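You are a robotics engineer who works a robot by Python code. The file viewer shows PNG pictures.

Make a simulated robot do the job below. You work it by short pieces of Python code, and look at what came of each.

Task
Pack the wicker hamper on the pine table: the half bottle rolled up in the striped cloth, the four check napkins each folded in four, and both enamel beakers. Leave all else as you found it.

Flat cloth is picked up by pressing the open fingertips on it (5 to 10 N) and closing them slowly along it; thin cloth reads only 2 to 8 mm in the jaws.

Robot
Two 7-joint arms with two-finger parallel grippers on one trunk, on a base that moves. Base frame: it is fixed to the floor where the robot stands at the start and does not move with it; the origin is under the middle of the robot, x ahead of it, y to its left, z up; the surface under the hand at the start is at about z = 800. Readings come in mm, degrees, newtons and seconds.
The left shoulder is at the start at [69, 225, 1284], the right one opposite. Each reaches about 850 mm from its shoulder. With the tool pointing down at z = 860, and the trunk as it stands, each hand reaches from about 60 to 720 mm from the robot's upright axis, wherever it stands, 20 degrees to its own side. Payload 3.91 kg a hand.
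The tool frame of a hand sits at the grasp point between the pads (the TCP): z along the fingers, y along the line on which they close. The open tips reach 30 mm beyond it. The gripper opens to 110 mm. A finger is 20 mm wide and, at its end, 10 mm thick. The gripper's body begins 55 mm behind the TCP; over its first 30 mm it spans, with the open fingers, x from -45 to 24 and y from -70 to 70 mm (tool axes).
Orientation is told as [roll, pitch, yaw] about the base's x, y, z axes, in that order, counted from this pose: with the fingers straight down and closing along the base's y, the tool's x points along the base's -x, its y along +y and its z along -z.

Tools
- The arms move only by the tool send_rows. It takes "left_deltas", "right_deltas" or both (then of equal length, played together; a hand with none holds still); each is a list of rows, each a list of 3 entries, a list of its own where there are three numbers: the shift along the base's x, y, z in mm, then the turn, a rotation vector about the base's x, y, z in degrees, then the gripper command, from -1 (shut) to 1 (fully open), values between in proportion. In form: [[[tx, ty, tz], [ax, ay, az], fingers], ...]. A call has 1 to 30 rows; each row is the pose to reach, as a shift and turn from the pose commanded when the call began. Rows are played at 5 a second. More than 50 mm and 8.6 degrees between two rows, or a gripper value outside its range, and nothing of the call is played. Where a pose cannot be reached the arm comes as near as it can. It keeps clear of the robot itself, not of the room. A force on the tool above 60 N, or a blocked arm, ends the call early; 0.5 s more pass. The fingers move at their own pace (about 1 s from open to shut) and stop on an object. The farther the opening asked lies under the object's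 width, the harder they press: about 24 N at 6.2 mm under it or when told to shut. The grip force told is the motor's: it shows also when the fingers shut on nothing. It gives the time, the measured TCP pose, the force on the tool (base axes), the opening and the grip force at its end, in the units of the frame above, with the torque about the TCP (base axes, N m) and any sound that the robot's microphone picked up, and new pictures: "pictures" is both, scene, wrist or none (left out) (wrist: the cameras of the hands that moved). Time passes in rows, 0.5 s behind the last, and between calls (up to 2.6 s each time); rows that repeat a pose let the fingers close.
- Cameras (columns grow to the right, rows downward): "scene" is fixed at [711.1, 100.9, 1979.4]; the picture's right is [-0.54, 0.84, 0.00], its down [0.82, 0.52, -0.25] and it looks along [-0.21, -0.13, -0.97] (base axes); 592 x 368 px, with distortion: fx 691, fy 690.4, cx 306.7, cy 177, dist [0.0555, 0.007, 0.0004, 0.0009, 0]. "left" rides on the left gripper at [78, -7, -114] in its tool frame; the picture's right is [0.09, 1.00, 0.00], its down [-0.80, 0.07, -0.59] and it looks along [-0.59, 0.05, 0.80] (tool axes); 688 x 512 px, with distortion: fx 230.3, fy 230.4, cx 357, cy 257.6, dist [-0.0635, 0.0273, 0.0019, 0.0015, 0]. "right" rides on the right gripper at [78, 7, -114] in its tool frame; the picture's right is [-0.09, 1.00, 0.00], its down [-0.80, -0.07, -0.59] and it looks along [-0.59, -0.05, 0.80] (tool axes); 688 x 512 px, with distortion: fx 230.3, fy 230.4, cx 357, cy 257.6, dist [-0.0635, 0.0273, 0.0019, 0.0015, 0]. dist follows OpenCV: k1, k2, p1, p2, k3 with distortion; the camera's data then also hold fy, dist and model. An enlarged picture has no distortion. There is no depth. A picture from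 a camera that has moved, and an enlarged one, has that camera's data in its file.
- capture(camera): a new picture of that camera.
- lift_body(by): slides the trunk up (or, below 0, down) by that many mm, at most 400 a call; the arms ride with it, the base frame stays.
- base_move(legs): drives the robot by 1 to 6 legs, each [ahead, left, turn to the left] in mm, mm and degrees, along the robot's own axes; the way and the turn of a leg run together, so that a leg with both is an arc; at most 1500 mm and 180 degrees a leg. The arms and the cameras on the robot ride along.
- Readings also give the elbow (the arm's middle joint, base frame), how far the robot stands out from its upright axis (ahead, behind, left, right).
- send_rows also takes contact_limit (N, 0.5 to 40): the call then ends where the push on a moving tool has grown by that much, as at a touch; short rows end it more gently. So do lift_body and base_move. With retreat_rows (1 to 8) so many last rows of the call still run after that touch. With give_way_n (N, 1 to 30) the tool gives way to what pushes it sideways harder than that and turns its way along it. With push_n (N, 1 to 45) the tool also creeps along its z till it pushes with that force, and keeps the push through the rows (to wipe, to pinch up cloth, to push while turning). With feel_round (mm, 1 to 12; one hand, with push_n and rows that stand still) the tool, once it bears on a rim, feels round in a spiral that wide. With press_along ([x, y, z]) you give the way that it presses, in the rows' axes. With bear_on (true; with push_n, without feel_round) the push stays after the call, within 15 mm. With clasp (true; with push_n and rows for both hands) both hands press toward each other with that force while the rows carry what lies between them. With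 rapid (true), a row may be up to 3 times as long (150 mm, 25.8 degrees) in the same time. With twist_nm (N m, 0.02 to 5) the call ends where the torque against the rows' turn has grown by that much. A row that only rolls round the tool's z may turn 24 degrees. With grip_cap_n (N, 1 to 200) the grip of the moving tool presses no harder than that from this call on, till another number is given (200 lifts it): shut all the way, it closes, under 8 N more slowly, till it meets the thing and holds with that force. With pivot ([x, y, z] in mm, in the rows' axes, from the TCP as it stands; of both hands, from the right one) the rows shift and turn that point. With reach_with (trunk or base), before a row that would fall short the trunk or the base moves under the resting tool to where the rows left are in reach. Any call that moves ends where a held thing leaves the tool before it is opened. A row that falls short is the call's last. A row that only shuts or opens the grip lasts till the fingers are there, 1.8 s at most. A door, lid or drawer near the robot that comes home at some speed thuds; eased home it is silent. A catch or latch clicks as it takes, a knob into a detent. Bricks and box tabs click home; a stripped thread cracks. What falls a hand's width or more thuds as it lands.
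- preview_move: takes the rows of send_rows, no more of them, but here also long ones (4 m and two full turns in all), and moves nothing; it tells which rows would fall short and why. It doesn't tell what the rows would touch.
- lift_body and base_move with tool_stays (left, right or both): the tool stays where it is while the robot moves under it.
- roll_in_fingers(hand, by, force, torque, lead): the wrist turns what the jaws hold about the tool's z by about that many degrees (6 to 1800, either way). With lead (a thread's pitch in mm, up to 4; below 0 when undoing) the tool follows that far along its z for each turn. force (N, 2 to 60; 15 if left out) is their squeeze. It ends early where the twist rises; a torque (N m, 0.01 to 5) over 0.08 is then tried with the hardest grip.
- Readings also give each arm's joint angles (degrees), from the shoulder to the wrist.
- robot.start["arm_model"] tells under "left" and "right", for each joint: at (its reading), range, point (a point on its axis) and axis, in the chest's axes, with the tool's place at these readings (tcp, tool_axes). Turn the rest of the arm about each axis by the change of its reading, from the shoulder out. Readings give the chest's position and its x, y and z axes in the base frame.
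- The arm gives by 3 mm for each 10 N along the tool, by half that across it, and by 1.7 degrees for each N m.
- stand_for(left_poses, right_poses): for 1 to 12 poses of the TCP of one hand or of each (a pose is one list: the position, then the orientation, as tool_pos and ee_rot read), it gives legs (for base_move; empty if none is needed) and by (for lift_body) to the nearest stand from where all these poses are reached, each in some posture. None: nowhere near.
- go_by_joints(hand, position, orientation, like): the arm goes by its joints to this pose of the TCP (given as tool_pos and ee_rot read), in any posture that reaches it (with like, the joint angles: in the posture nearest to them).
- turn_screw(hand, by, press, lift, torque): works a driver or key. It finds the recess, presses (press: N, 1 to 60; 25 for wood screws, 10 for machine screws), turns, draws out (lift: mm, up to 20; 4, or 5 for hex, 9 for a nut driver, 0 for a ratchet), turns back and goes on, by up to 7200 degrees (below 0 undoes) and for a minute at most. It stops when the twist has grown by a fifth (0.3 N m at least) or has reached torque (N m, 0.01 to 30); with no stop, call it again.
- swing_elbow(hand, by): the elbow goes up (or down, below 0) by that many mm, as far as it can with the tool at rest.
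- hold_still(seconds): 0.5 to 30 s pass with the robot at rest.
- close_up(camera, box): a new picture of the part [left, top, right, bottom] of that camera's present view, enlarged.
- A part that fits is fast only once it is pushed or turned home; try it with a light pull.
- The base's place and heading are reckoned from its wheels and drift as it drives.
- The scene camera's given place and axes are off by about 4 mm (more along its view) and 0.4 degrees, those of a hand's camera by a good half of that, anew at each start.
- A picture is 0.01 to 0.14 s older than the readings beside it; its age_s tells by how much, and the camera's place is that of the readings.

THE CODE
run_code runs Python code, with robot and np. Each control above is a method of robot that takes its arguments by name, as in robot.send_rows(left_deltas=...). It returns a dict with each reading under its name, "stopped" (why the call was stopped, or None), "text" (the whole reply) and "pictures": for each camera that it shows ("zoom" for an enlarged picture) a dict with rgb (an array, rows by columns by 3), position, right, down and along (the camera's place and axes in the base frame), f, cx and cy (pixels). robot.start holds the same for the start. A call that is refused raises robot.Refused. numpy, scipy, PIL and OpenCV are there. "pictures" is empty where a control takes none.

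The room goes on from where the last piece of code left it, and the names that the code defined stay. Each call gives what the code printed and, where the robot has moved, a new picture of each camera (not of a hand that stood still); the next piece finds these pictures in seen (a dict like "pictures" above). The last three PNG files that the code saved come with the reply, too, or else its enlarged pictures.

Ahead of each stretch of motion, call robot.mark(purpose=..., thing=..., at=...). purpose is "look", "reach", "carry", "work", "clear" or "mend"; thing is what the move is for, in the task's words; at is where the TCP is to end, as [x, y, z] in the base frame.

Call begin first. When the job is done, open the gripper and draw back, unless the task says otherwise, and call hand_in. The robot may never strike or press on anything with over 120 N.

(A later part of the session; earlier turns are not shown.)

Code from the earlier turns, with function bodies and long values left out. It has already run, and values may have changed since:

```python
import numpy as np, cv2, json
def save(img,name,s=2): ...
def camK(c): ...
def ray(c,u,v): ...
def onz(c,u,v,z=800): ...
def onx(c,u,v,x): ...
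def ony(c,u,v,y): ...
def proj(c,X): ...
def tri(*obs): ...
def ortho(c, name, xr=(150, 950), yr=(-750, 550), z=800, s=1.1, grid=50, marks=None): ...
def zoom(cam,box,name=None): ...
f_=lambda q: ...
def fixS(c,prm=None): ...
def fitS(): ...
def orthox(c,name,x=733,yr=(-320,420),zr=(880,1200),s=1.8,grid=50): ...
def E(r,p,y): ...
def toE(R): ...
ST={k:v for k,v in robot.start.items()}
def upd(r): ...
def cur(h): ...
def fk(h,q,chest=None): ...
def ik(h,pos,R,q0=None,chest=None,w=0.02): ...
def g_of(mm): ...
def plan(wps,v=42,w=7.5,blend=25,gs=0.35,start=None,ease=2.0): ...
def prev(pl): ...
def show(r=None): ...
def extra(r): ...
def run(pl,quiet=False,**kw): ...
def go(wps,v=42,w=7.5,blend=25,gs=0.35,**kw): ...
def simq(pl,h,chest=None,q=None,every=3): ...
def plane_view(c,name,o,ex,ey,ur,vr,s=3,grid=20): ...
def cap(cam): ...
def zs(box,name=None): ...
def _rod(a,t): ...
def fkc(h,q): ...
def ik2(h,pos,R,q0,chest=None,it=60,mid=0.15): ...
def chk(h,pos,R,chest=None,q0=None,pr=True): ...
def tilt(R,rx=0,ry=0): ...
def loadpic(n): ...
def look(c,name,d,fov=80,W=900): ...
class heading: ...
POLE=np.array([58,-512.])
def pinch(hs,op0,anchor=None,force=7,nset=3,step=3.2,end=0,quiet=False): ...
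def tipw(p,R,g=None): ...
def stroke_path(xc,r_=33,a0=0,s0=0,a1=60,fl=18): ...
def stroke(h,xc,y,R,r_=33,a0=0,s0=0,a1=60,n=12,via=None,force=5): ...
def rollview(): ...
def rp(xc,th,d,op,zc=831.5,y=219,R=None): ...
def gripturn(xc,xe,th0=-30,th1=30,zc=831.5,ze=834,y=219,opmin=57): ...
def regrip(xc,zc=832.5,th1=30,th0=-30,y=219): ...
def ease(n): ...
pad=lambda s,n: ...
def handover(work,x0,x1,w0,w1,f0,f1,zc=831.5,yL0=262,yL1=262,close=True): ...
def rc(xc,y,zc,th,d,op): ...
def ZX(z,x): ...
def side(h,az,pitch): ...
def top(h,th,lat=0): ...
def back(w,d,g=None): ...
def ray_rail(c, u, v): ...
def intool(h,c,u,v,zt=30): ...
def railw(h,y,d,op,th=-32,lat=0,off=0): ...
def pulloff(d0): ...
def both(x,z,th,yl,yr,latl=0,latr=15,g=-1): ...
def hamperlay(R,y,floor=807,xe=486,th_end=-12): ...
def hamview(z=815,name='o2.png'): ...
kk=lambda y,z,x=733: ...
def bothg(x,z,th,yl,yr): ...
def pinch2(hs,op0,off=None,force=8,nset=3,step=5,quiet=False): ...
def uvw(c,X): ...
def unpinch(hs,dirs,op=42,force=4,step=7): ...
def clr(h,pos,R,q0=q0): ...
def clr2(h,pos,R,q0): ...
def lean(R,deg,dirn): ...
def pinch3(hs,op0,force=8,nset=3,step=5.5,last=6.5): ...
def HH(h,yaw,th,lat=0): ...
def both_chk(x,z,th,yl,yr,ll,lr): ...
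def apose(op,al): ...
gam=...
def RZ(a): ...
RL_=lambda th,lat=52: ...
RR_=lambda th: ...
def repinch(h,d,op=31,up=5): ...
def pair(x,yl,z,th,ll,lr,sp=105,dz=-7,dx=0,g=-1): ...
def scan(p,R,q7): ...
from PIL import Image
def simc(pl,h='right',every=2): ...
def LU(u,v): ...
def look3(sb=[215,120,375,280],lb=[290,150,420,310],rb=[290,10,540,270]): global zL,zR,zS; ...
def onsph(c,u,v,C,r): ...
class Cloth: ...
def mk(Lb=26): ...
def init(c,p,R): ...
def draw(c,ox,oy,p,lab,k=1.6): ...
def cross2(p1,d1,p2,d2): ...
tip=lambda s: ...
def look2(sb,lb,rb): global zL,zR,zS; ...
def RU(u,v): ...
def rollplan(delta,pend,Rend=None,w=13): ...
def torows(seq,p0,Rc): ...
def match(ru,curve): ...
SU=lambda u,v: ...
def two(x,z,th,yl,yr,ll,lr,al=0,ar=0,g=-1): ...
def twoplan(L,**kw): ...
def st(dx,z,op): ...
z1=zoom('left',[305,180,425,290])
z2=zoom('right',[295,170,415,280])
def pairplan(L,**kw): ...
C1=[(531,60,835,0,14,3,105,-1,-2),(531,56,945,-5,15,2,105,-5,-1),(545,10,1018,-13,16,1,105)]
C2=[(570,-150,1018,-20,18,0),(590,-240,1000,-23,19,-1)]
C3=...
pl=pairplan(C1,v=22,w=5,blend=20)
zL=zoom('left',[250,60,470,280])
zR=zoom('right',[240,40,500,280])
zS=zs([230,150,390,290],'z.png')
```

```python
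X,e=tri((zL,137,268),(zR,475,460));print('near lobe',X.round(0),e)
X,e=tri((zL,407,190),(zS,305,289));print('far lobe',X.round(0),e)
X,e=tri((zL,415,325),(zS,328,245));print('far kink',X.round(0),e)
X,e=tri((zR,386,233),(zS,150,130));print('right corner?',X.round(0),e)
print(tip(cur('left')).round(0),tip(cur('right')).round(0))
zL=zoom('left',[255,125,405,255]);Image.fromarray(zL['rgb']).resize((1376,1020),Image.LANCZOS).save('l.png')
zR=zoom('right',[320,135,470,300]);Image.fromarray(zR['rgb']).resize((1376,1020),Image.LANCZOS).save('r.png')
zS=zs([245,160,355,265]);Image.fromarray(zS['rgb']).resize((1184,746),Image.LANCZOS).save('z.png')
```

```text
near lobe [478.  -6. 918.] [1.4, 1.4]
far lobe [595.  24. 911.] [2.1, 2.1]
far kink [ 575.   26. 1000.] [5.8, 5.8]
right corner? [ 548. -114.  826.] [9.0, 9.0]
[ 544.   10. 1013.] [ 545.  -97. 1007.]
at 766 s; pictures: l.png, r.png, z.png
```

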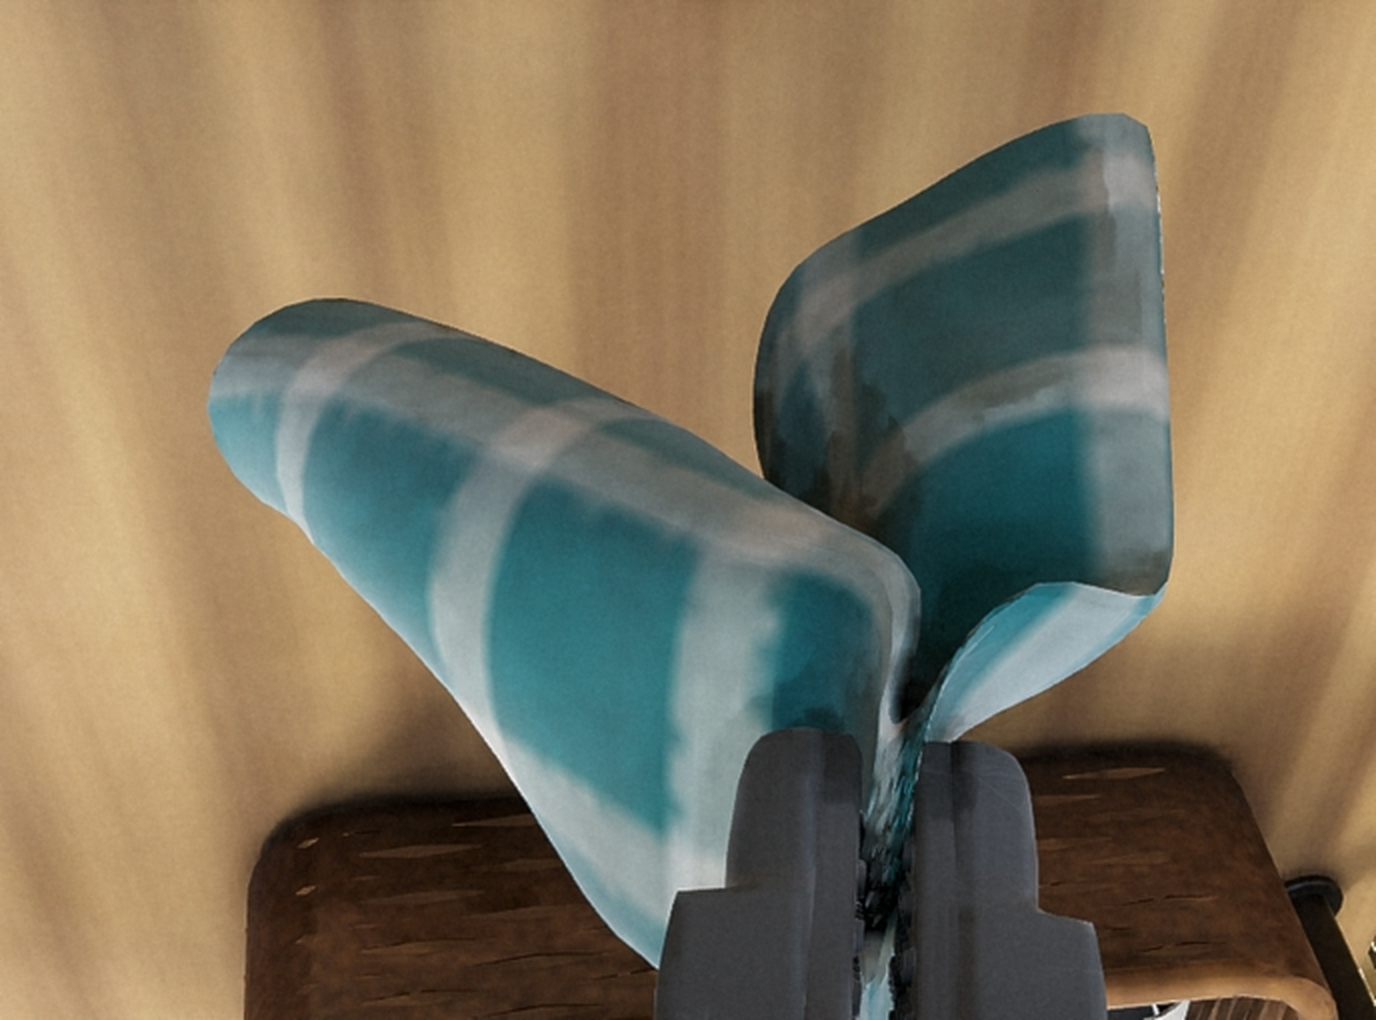

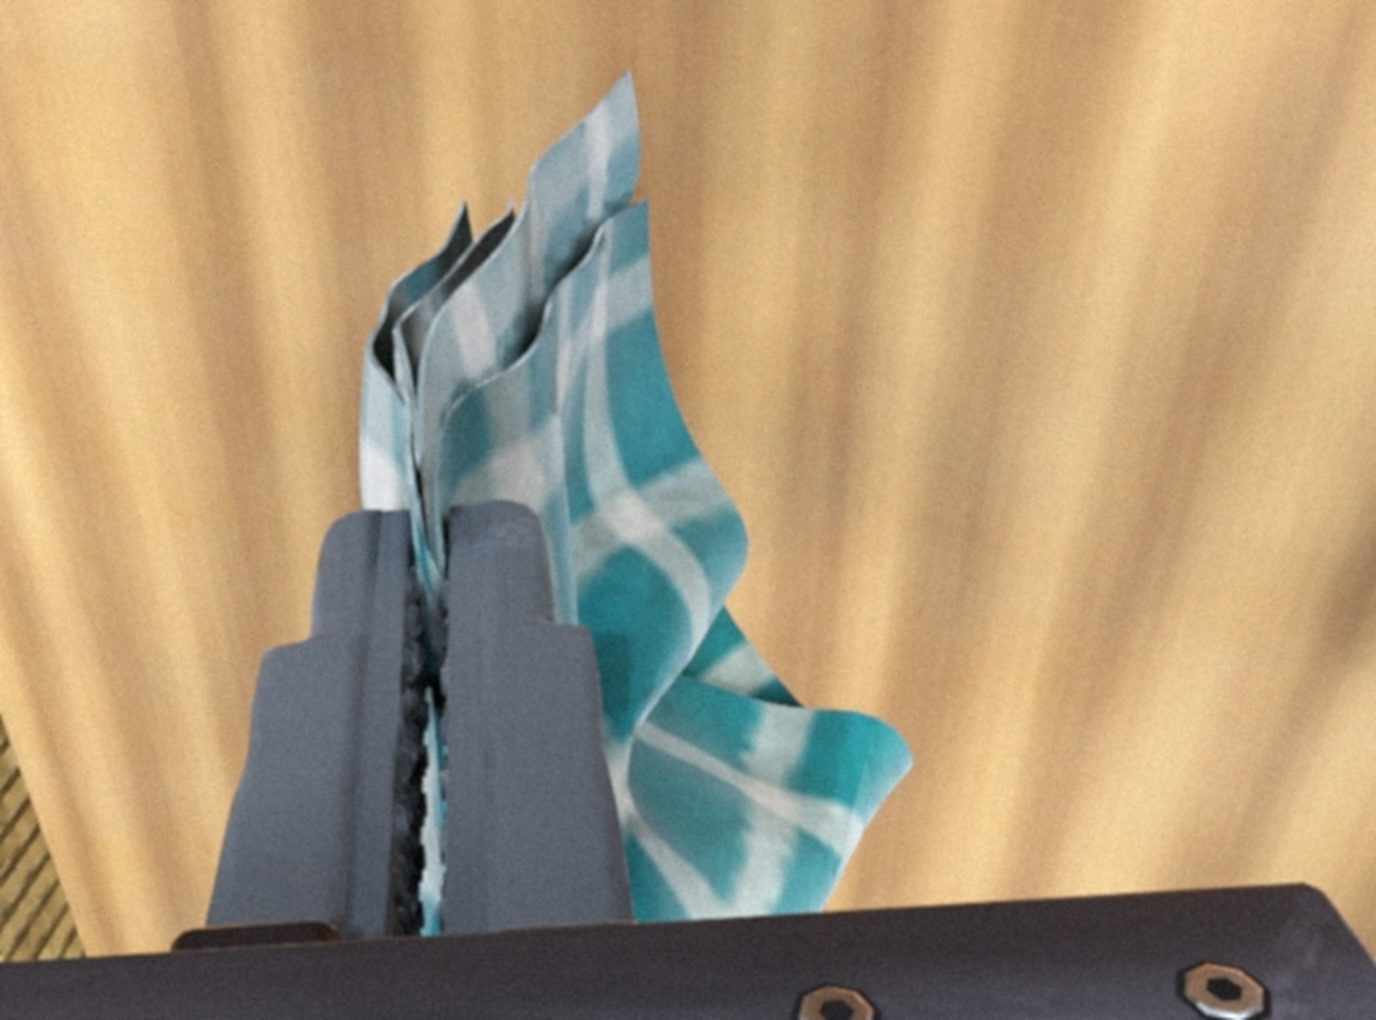

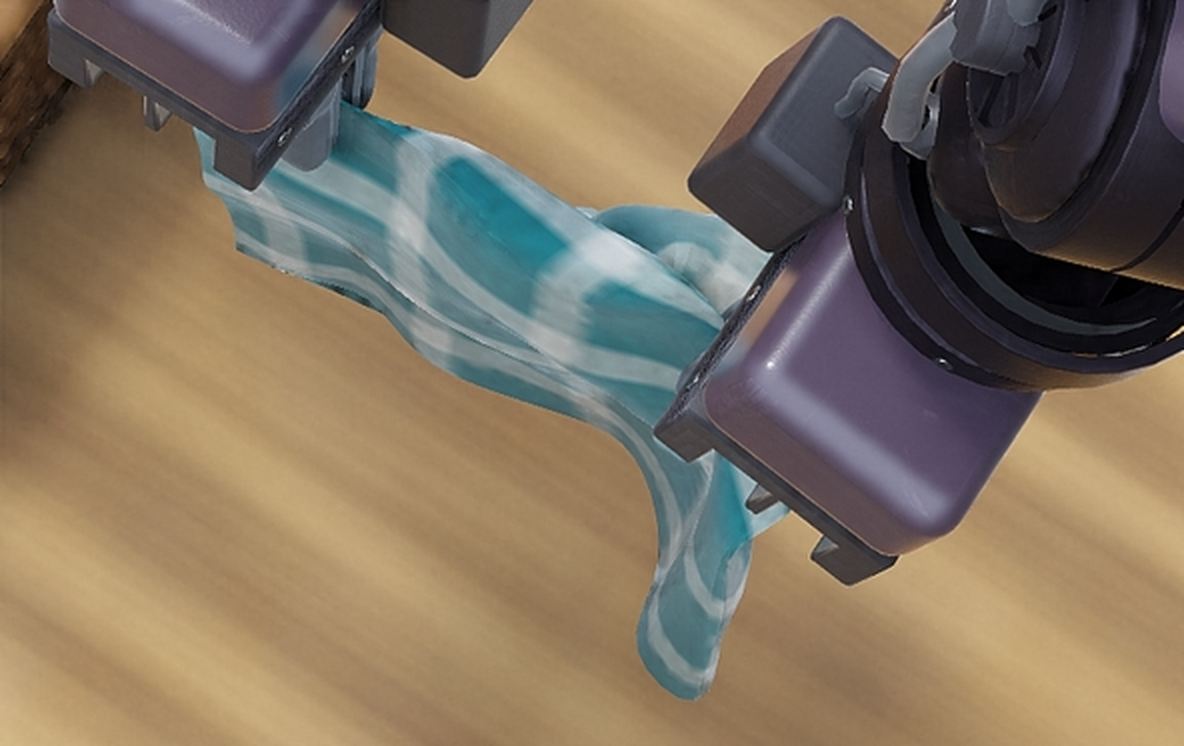

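```python
C2=[(575,-130,1022,-24,17,0),(620,-225,1015,-37,18,-1),(645,-247,1000,-44,19,-2)]
C3=[(642,-247,968,-45,19,-2),(625,-247,942,-44,19,-2),(588,-247,915,-38,19,-2),(540,-246,890,-25,20,-1),(491,-245,862,-11,20,-1),(485,-245,856,-8,20,-1)]
pl=pairplan(C2+C3,v=28,w=5,blend=12);simc(pl,every=3);simq(pl,'left',every=3);r=prev(pl)
```

```text
0 [ 540. -109. 1037.] q [ 103.   29. -108.   96.  -71.   -2.   66.] err 0 0.0 elbow [ 336. -356. 1350.] wrist [ 495. -112. 1221.] post 259
3 [ 554. -186. 1040.] q [ 105.   42. -111.  101.  -67.   -8.   58.] err 0 0.0 elbow [ 299. -413. 1349.] wrist [ 489. -187. 1219.] post 226
6 [ 574. -262. 1039.] q [ 106.   55. -114.  103.  -58.  -14.   46.] err 0 0.0 elbow [ 255. -459. 1338.] wrist [ 486. -261. 1208.] post 185
9 [ 606. -333. 1028.] q [ 103.   64. -118.  100.  -42.  -20.   31.] err 0 0.0 elbow [ 217. -487. 1320.] wrist [ 488. -329. 1177.] post 151
12 [ 612. -351.  969.] q [  95.   64. -122.   97.  -23.  -24.   23.] err 0 0.0 elbow [ 216. -488. 1297.] wrist [ 479. -344. 1105.] post 150
15 [ 556. -351.  925.] q [  94.   66. -124.  100.  -30.  -22.   27.] err 0 0.0 elbow [ 209. -492. 1293.] wrist [ 450. -345. 1083.] post 143
18 [ 511. -350.  900.] q [  95.   64. -124.   99.  -44.  -14.   32.] err 0 0.0 elbow [ 220. -486. 1295.] wrist [ 447. -347. 1079.] post 153
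21 [ 481. -349.  879.] q [  93.   59. -125.   94.  -52.   -6.   34.] err 0 0.0 elbow [ 240. -474. 1293.] wrist [ 454. -346. 1067.] post 170
0 [ 540.    7. 1042.] [ 93.  25. -95.  91. -66.  -3.  64.] 0.0 0.0 elbow [ 350.  334. 1307.]
3 [ 554.  -71. 1046.] [ 93.  13. -96.  84. -63. -10.  67.] 0.0 0.0 elbow [ 367.  271. 1308.]
6 [ 575. -148. 1045.] [ 93.  -1. -98.  72. -58. -15.  66.] 0.0 0.0 elbow [ 370.  201. 1305.]
9 [ 607. -219. 1034.] [  90.  -15. -104.   55.  -47.  -20.   61.] 0.0 0.0 elbow [ 355.  129. 1291.]
12 [ 613. -237.  975.] [  83.  -20. -112.   48.  -35.  -24.   57.] 0.0 0.0 elbow [ 343.  105. 1254.]
15 [ 557. -237.  930.] [  79.  -18. -110.   52.  -40.  -23.   61.] 0.0 0.0 elbow [ 343.  113. 1236.]
18 [ 511. -235.  905.] [  76.  -18. -105.   52.  -47.  -14.   63.] 0.0 0.0 elbow [ 341.  115. 1223.]
21 [ 481. -235.  884.] [  73.  -20. -103.   46.  -52.   -5.   63.] 0.0 0.0 elbow [ 333.  105. 1211.]
every row is in reach
at 766 s; pictures: scene
```

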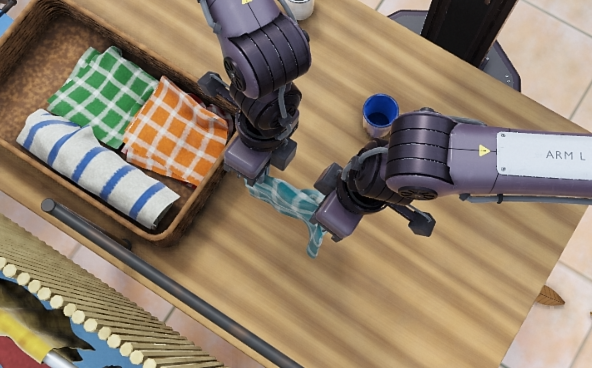

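```python
pl=pairplan(C2,v=26,w=5,blend=20)
robot.mark(purpose='carry',thing='folded teal check napkin into the hamper',at=list(map(float,pl['right'][-1][0].round(0))))
r=run(pl);e_=np.array(ST['right_elbow']);print(e_,np.linalg.norm(e_[:2]-POLE))
zL=zoom('left',[220,110,420,280]);Image.fromarray(zL['rgb']).resize((1376,1020),Image.LANCZOS).save('l.png')
zR=zoom('right',[320,130,540,320]);Image.fromarray(zR['rgb']).resize((1376,1020),Image.LANCZOS).save('r.png')
zS=zs([30,80,230,250]);Image.fromarray(zS['rgb']).resize((1184,746),Image.LANCZOS).save('z.png')
```

```text
>> left joints allow a turn about the tool's z of: [20.0, -160.0]
  >> right joints allow a turn about the tool's z of: [160.0, -210.0]
  >> stops so far: 1
L [625.6, -237.7, 1020.2] [45.6, -13.6, -103.4] F [-0.1, 1.0, 0.8] op 3.1 gf 9.0 q [87, -18, -107, 50, -40, -24, 57]
R [624.0, -351.0, 1013.7] [-43.7, 1.7, 88.5] F [1.6, 3.6, -1.4] op 3.0 gf 23.9 q [99, 65, -117, 98, -33, -23, 25]
t 769.2 chest [4.7, -4.2, 1295.5] base [4.0, 0.6, -0.1]
[ 211. -490. 1308.] 154.5736070614903
at 769 s; pictures: scene, right, left, l.png, r.png, z.png
```

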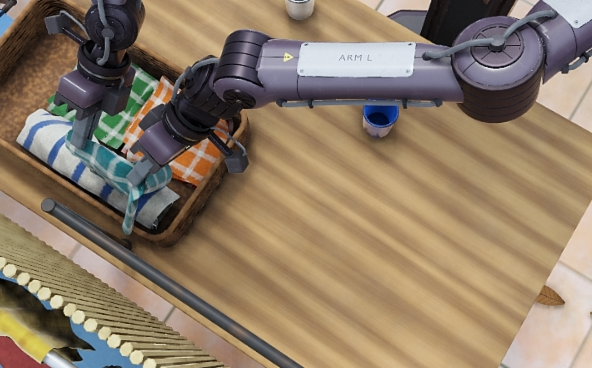

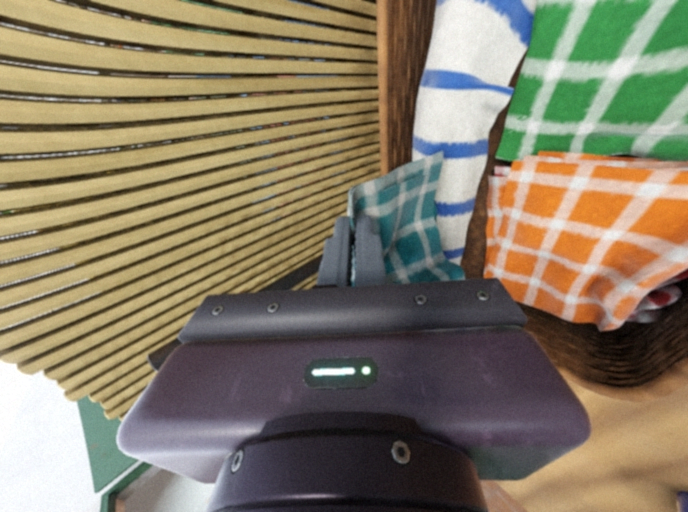

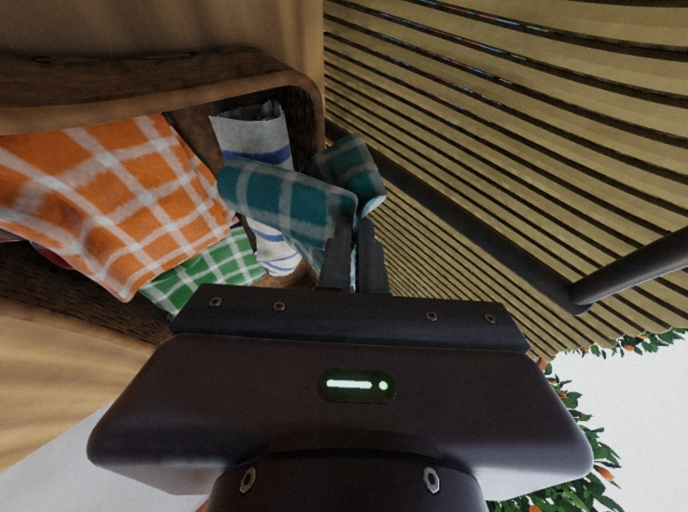

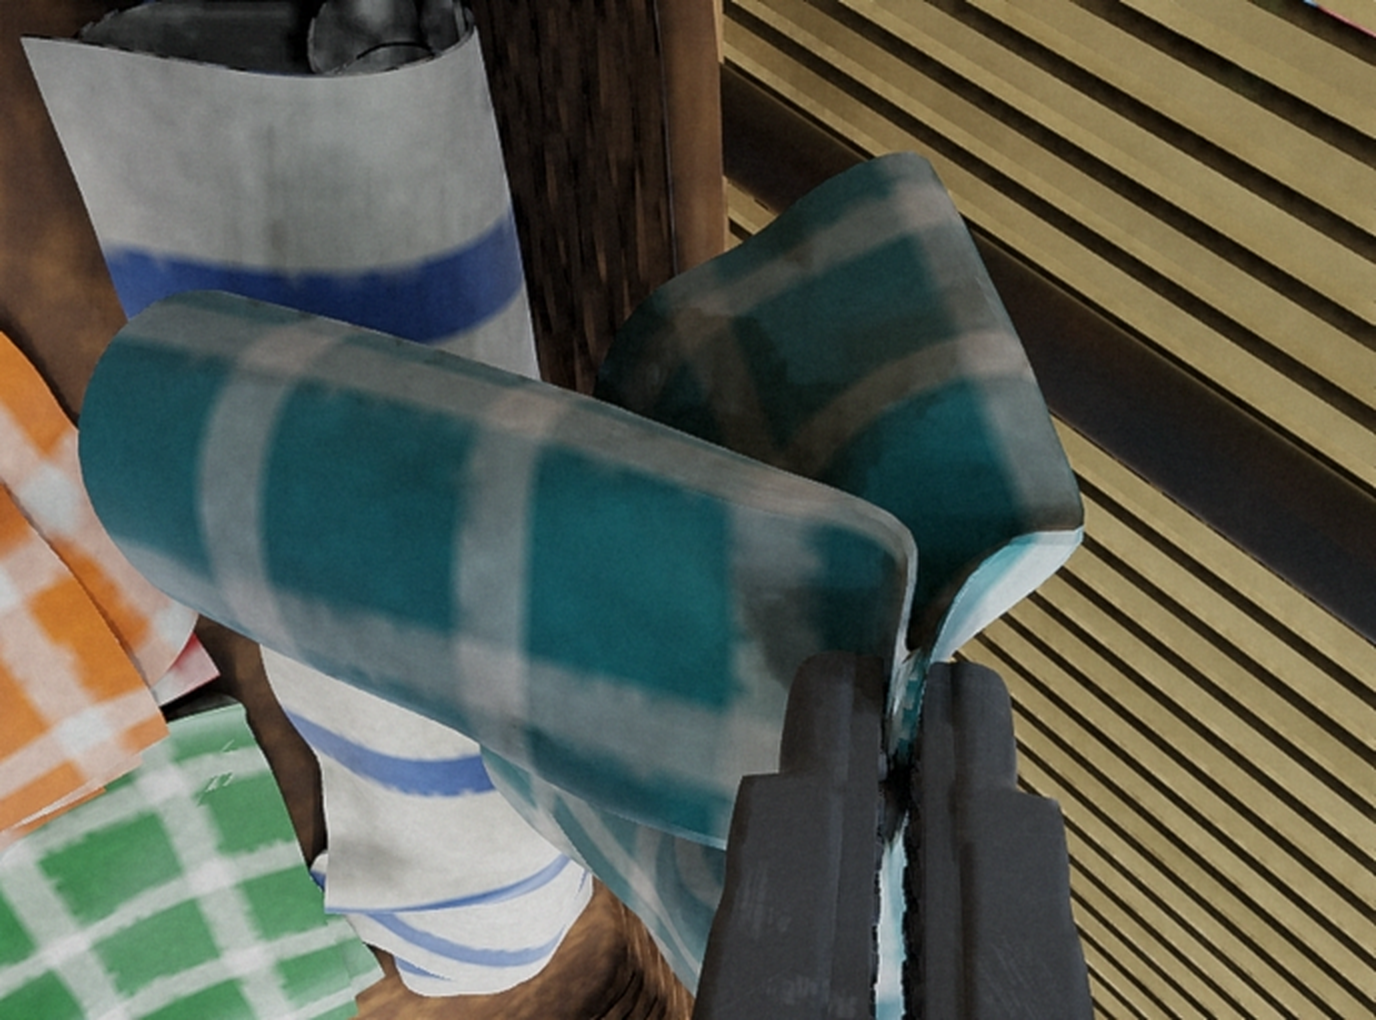

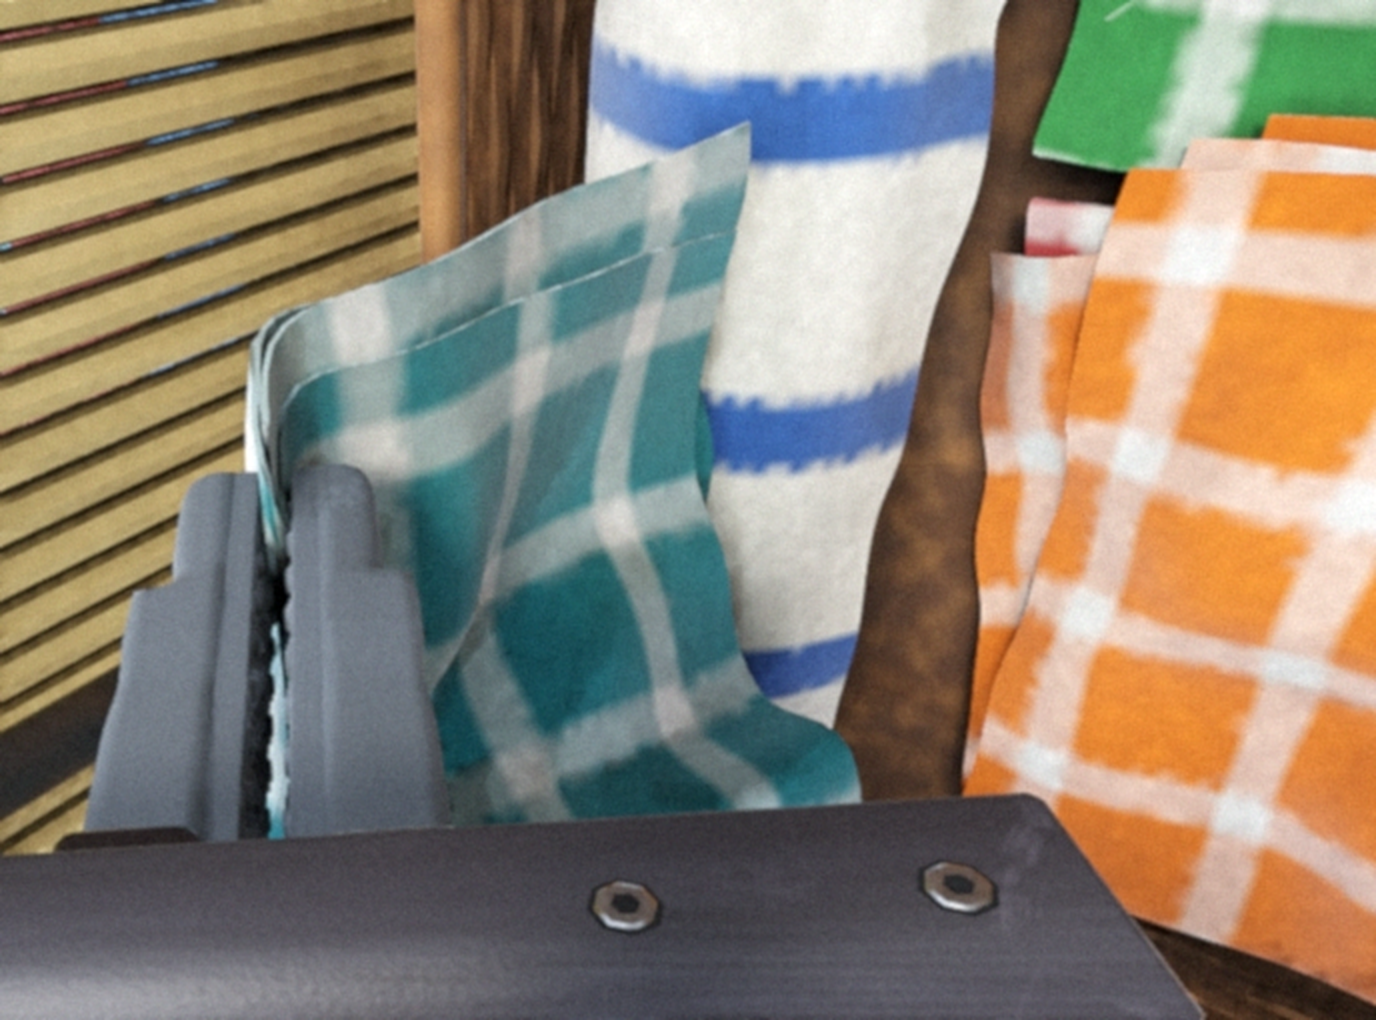

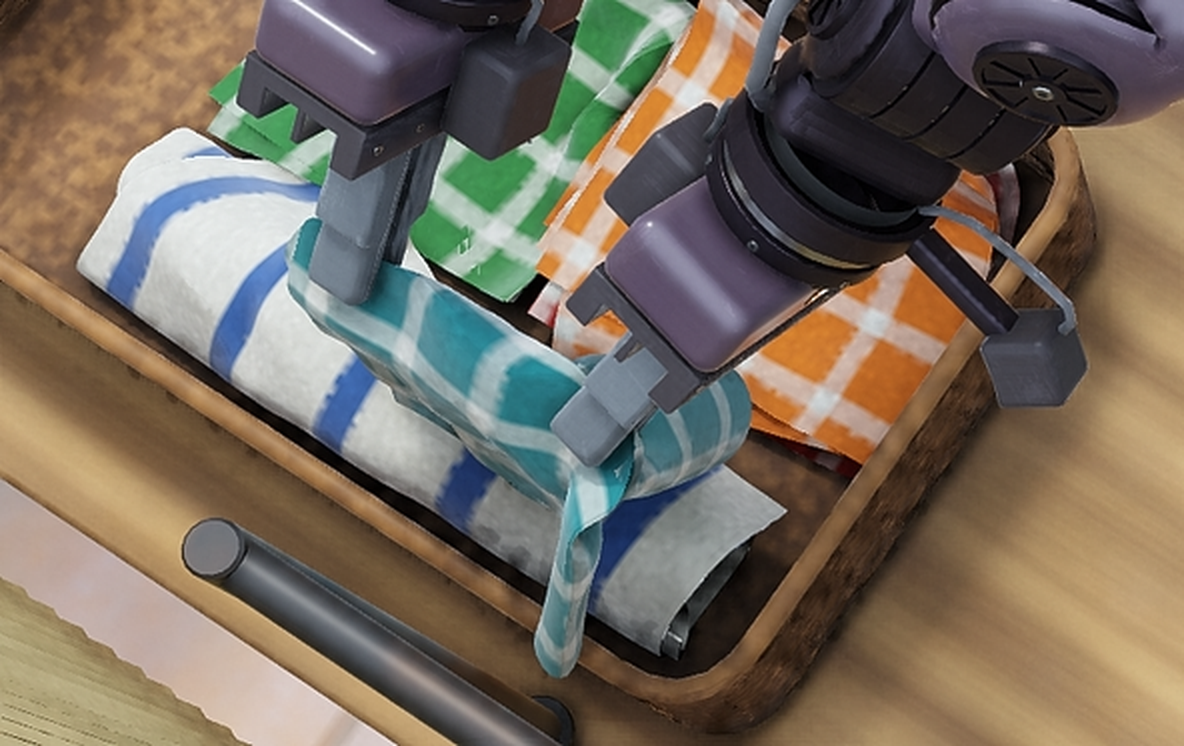

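```python
SU=lambda u,v:(zS,u/2,v/2)
print('near lobe',[(tri((zL,u/2,v/2),SU(a,b))[0].round(0),tri((zL,u/2,v/2),SU(a,b))[1][0]) for u,v,a,b in[(130,320,748,420),(80,450,735,375),(200,292,738,450)]])
print('far lobe',tri((zL,905/2,153/2),SU(555,675)))
print('corner',tri((zR,749/2,121/2),SU(385,385)))
cL=cap('left');cR=cap('right');cS=cap('scene')
print('orange far-right top corner',tri((cL,229,233),(zR,1128/2,170/2)))
print('orange near-right',tri((cL,125,302),(zS,703/2,0)))
print('orange near-left',tri((cR,603,329),SU(985,180)))
print('orange crossing',tri((zR,1238/2,815/2),SU(868,328)),tri((zR,1045/2,762/2),SU(822,405)))
```

```text
near lobe [(array([ 605., -248.,  876.]), 0.1), (array([ 592., -263.,  876.]), 1.3), (array([ 616., -245.,  878.]), 1.3)]
far lobe (array([ 722.00153471, -240.43838605,  912.49971621]), [0.3, 0.3])
corner (array([ 661.7614137 , -380.44163017,  845.08639726]), [6.5, 6.5])
orange far-right top corner (array([ 587.82041247, -369.07698177,  830.29560315]), [3.7, 3.7])
orange near-right (array([ 465.29182464, -368.5469095 ,  853.73397878]), [6.6, 6.6])
orange near-left (array([ 474.52988853, -234.50914955,  848.75692051]), [2.5, 2.5])
orange crossing (array([ 540.93689148, -245.18246406,  826.49270163]), [2.4, 2.4]) (array([ 576.93173028, -242.11616239,  826.59994381]), [2.1, 2.1])
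at 769 s; pictures: none, as the robot has not moved
```

```python
C3=[(640,-224,978,-44,19,-2),(628,-219,950,-44,19,-2),(596,-231,920,-39,19,-2),(545,-243,891,-26,20,-1),(497,-246,868,-13,20,-1)]
pl=pairplan(C3,v=14,w=4,blend=8)
r=prev(pl)
if 'every row' in r['text']:
    robot.mark(purpose='carry',thing='lay the folded teal napkin on the stack in the hamper',at=list(map(float,pl['right'][-1][0].round(0))))
    r=run(pl);e_=np.array(ST['right_elbow']);print(e_,np.linalg.norm(e_[:2]-POLE))
    zL=zoom('left',[300,120,540,300]);gam(zL,'l.png')
    zR=zoom('right',[180,120,420,300]);gam(zR,'r.png')
    zS=zs([60,40,260,230]);Image.fromarray(zS['rgb']).resize((1184,746),Image.LANCZOS).save('z.png')
```

```text
every row is in reach
  >> left joints allow a turn about the tool's z of: [60.0, -130.0]
  >> right joints allow a turn about the tool's z of: [140.0, -210.0]
  >> stops so far: 1
L [489.4, -235.0, 895.8] [14.1, -19.6, -94.9] F [0.1, 0.3, -0.7] op 3.1 gf 8.8 q [75, -16, -102, 53, -51, -12, 64]
R [490.2, -350.1, 890.9] [-13.2, 0.7, 90.0] F [1.7, 2.5, -0.4] op 2.9 gf 24.0 q [94, 63, -123, 99, -50, -11, 33]
t 773.3 chest [4.1, -4.0, 1294.3] base [4.0, 0.6, -0.1]
[ 222. -484. 1294.] 166.37307474468338
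at 773 s; pictures: scene, right, left, l.png, r.png, z.png
```

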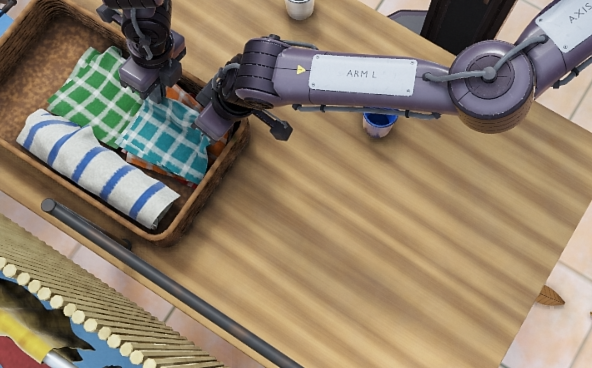

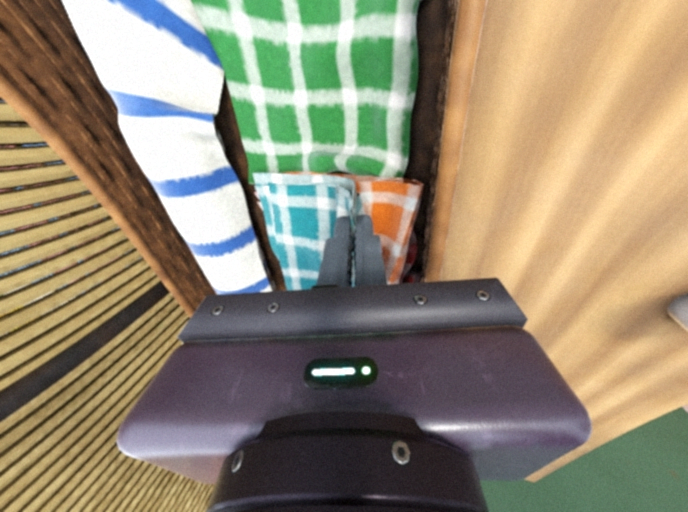

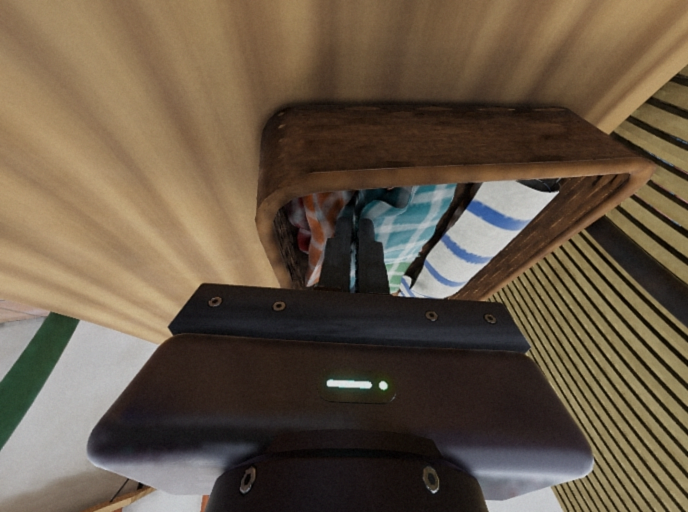

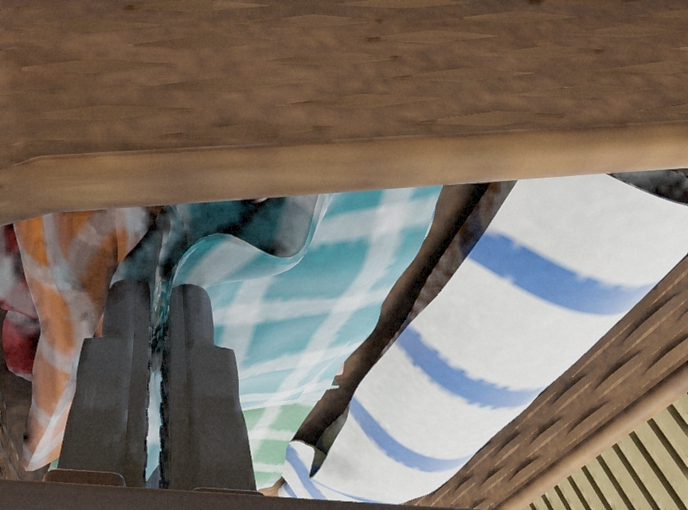

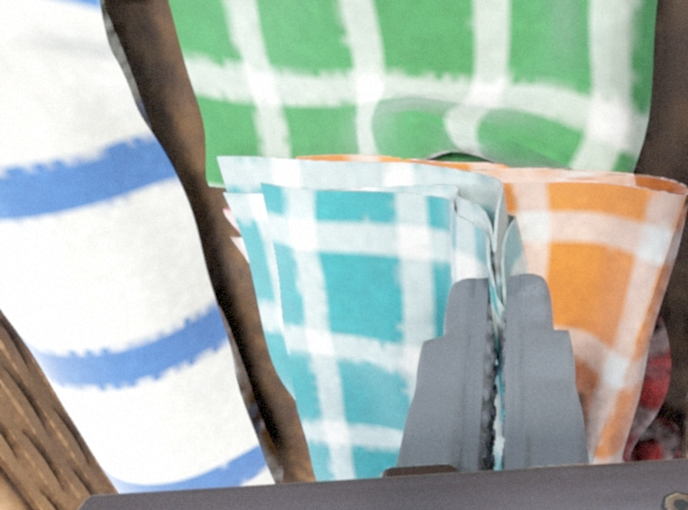

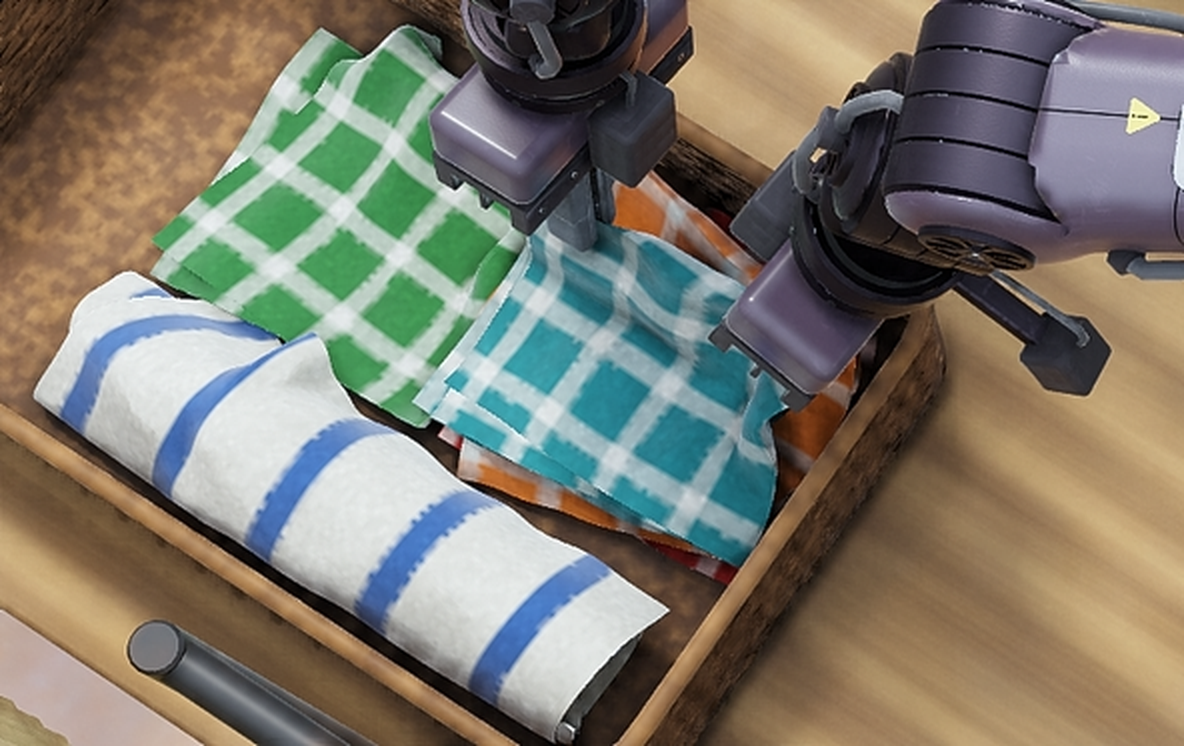

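```python
def pg(x,yl,z,th,ll,lr,op,sp=105,dz=-5): return pair(x,yl,z,th,ll,lr,sp,dz,0,-1 if op==0 else g_of(op))
S=[pg(492,-246,864,-11,20,-1,0),pg(487,-246,859,-9,20,-1,0),pg(485,-246,857,-8,20,-1,0),pg(485,-246,857,-8,20,-1,9),pg(485,-246,857,-8,20,-1,18),pg(485,-246,857,-8,20,-1,18),pg(483,-244,863,-8,20,-1,18,107),pg(481,-242,872,-8,20,-1,18,109),pg(479,-238,884,-8,20,-1,18,112),pg(479,-232,900,-8,20,-1,18,118),pg(481,-222,920,-8,20,-1,18,128)]
pl={'left':[a[0] for a in S],'right':[a[1] for a in S]}
r=prev(pl)
if 'every row' in r['text']:
    robot.mark(purpose='clear',thing='let go of the teal check napkin',at=list(map(float,pl['right'][-1][0].round(0))))
    r=run(pl)
    zL=zoom('left',[260,150,500,320]);gam(zL,'l.png')
    zR=zoom('right',[220,150,460,320]);gam(zR,'r.png')
    zS=zs([60,40,260,230]);Image.fromarray(zS['rgb']).resize((1184,746),Image.LANCZOS).save('z.png')
```

```text
every row is in reach
  >> left joints allow a turn about the tool's z of: [140.0, -130.0]
  >> right joints allow a turn about the tool's z of: [140.0, -210.0]
  >> stops so far: 1
L [477.6, -211.5, 948.0] [8.6, -19.5, -93.0] F [-0.1, 1.1, -1.1] op 18.1 gf 0.0 q [80, -10, -96, 63, -60, -9, 69]
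R [476.4, -350.9, 944.4] [-8.2, 0.9, 89.6] F [0.9, 1.0, -1.1] op 18.3 gf 0.1 q [100, 65, -119, 102, -63, -6, 36]
t 777.5 chest [4.2, -4.3, 1295.8] base [4.0, 0.6, -0.1]
at 778 s; pictures: scene, right, left, l.png, r.png, z.png
```

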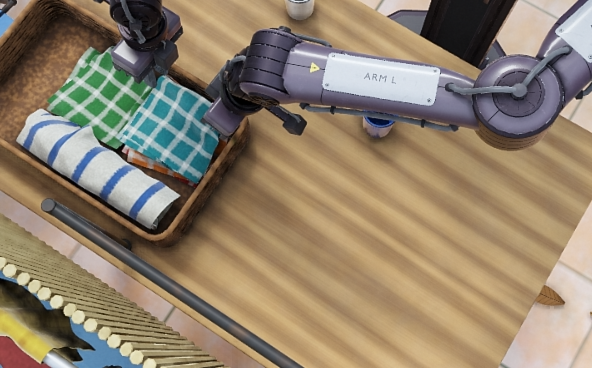

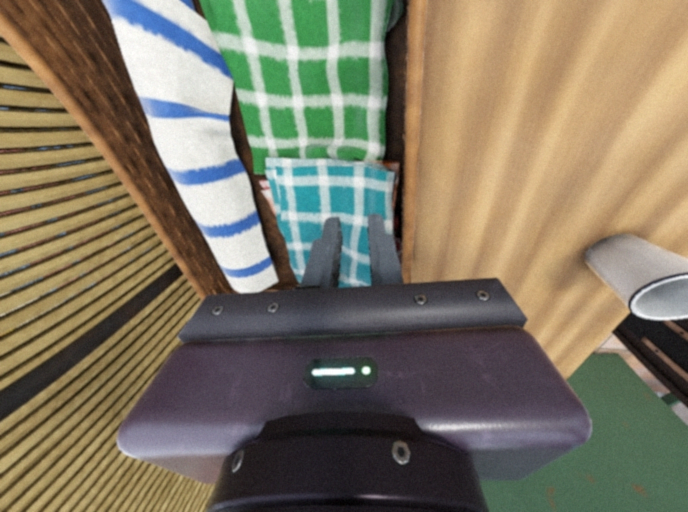

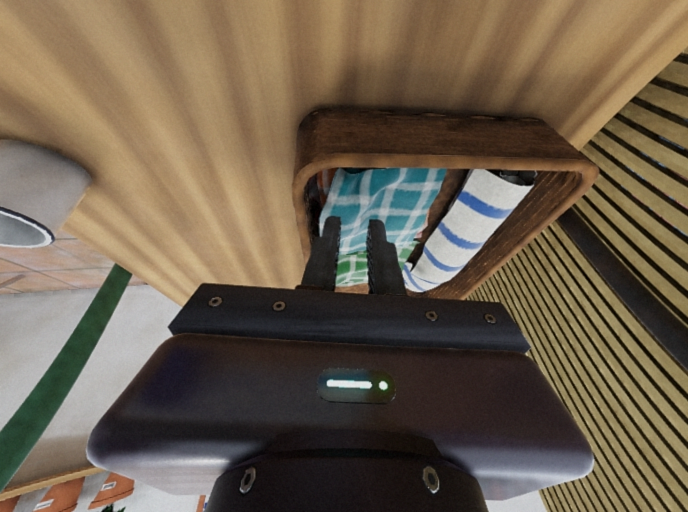

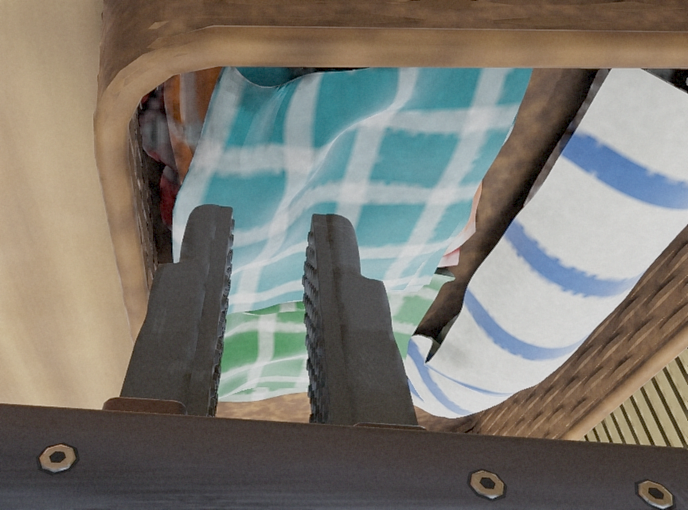

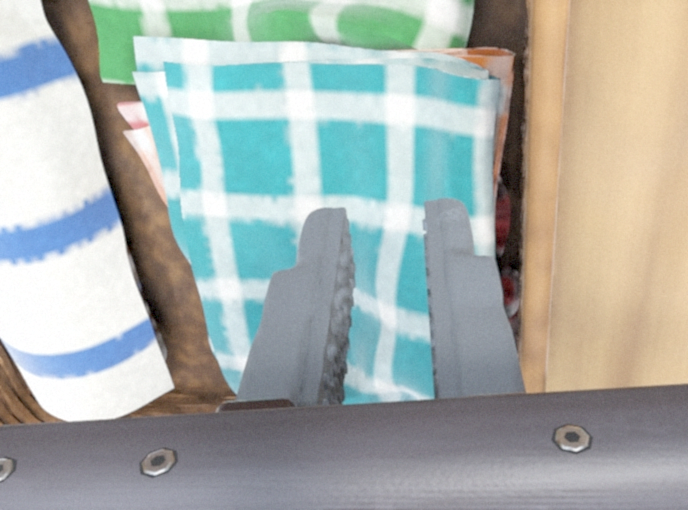

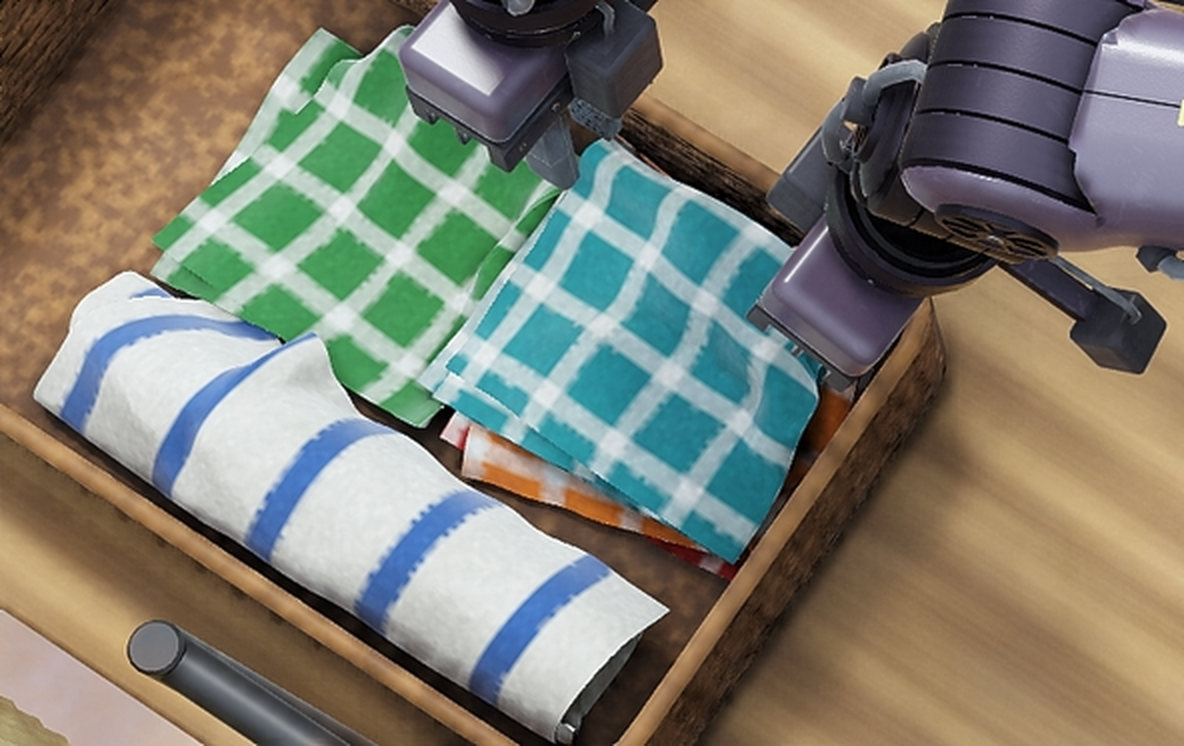

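```python
zW=zs([270,0,330,40]);Image.fromarray(zW['rgb']).save('z.png')
zR=zoom('right',[570,215,688,335],'r.png')
zL=zoom('left',[0,125,110,255],'l.png')
print(ST['chest position'],ST['right_elbow'],ST['left_elbow'])
```

```text
[4.2, -4.3, 1295.8] [212.0, -489.0, 1311.0] [356.0, 152.0, 1241.0]
at 778 s; pictures: z.png, r.png, l.png
```

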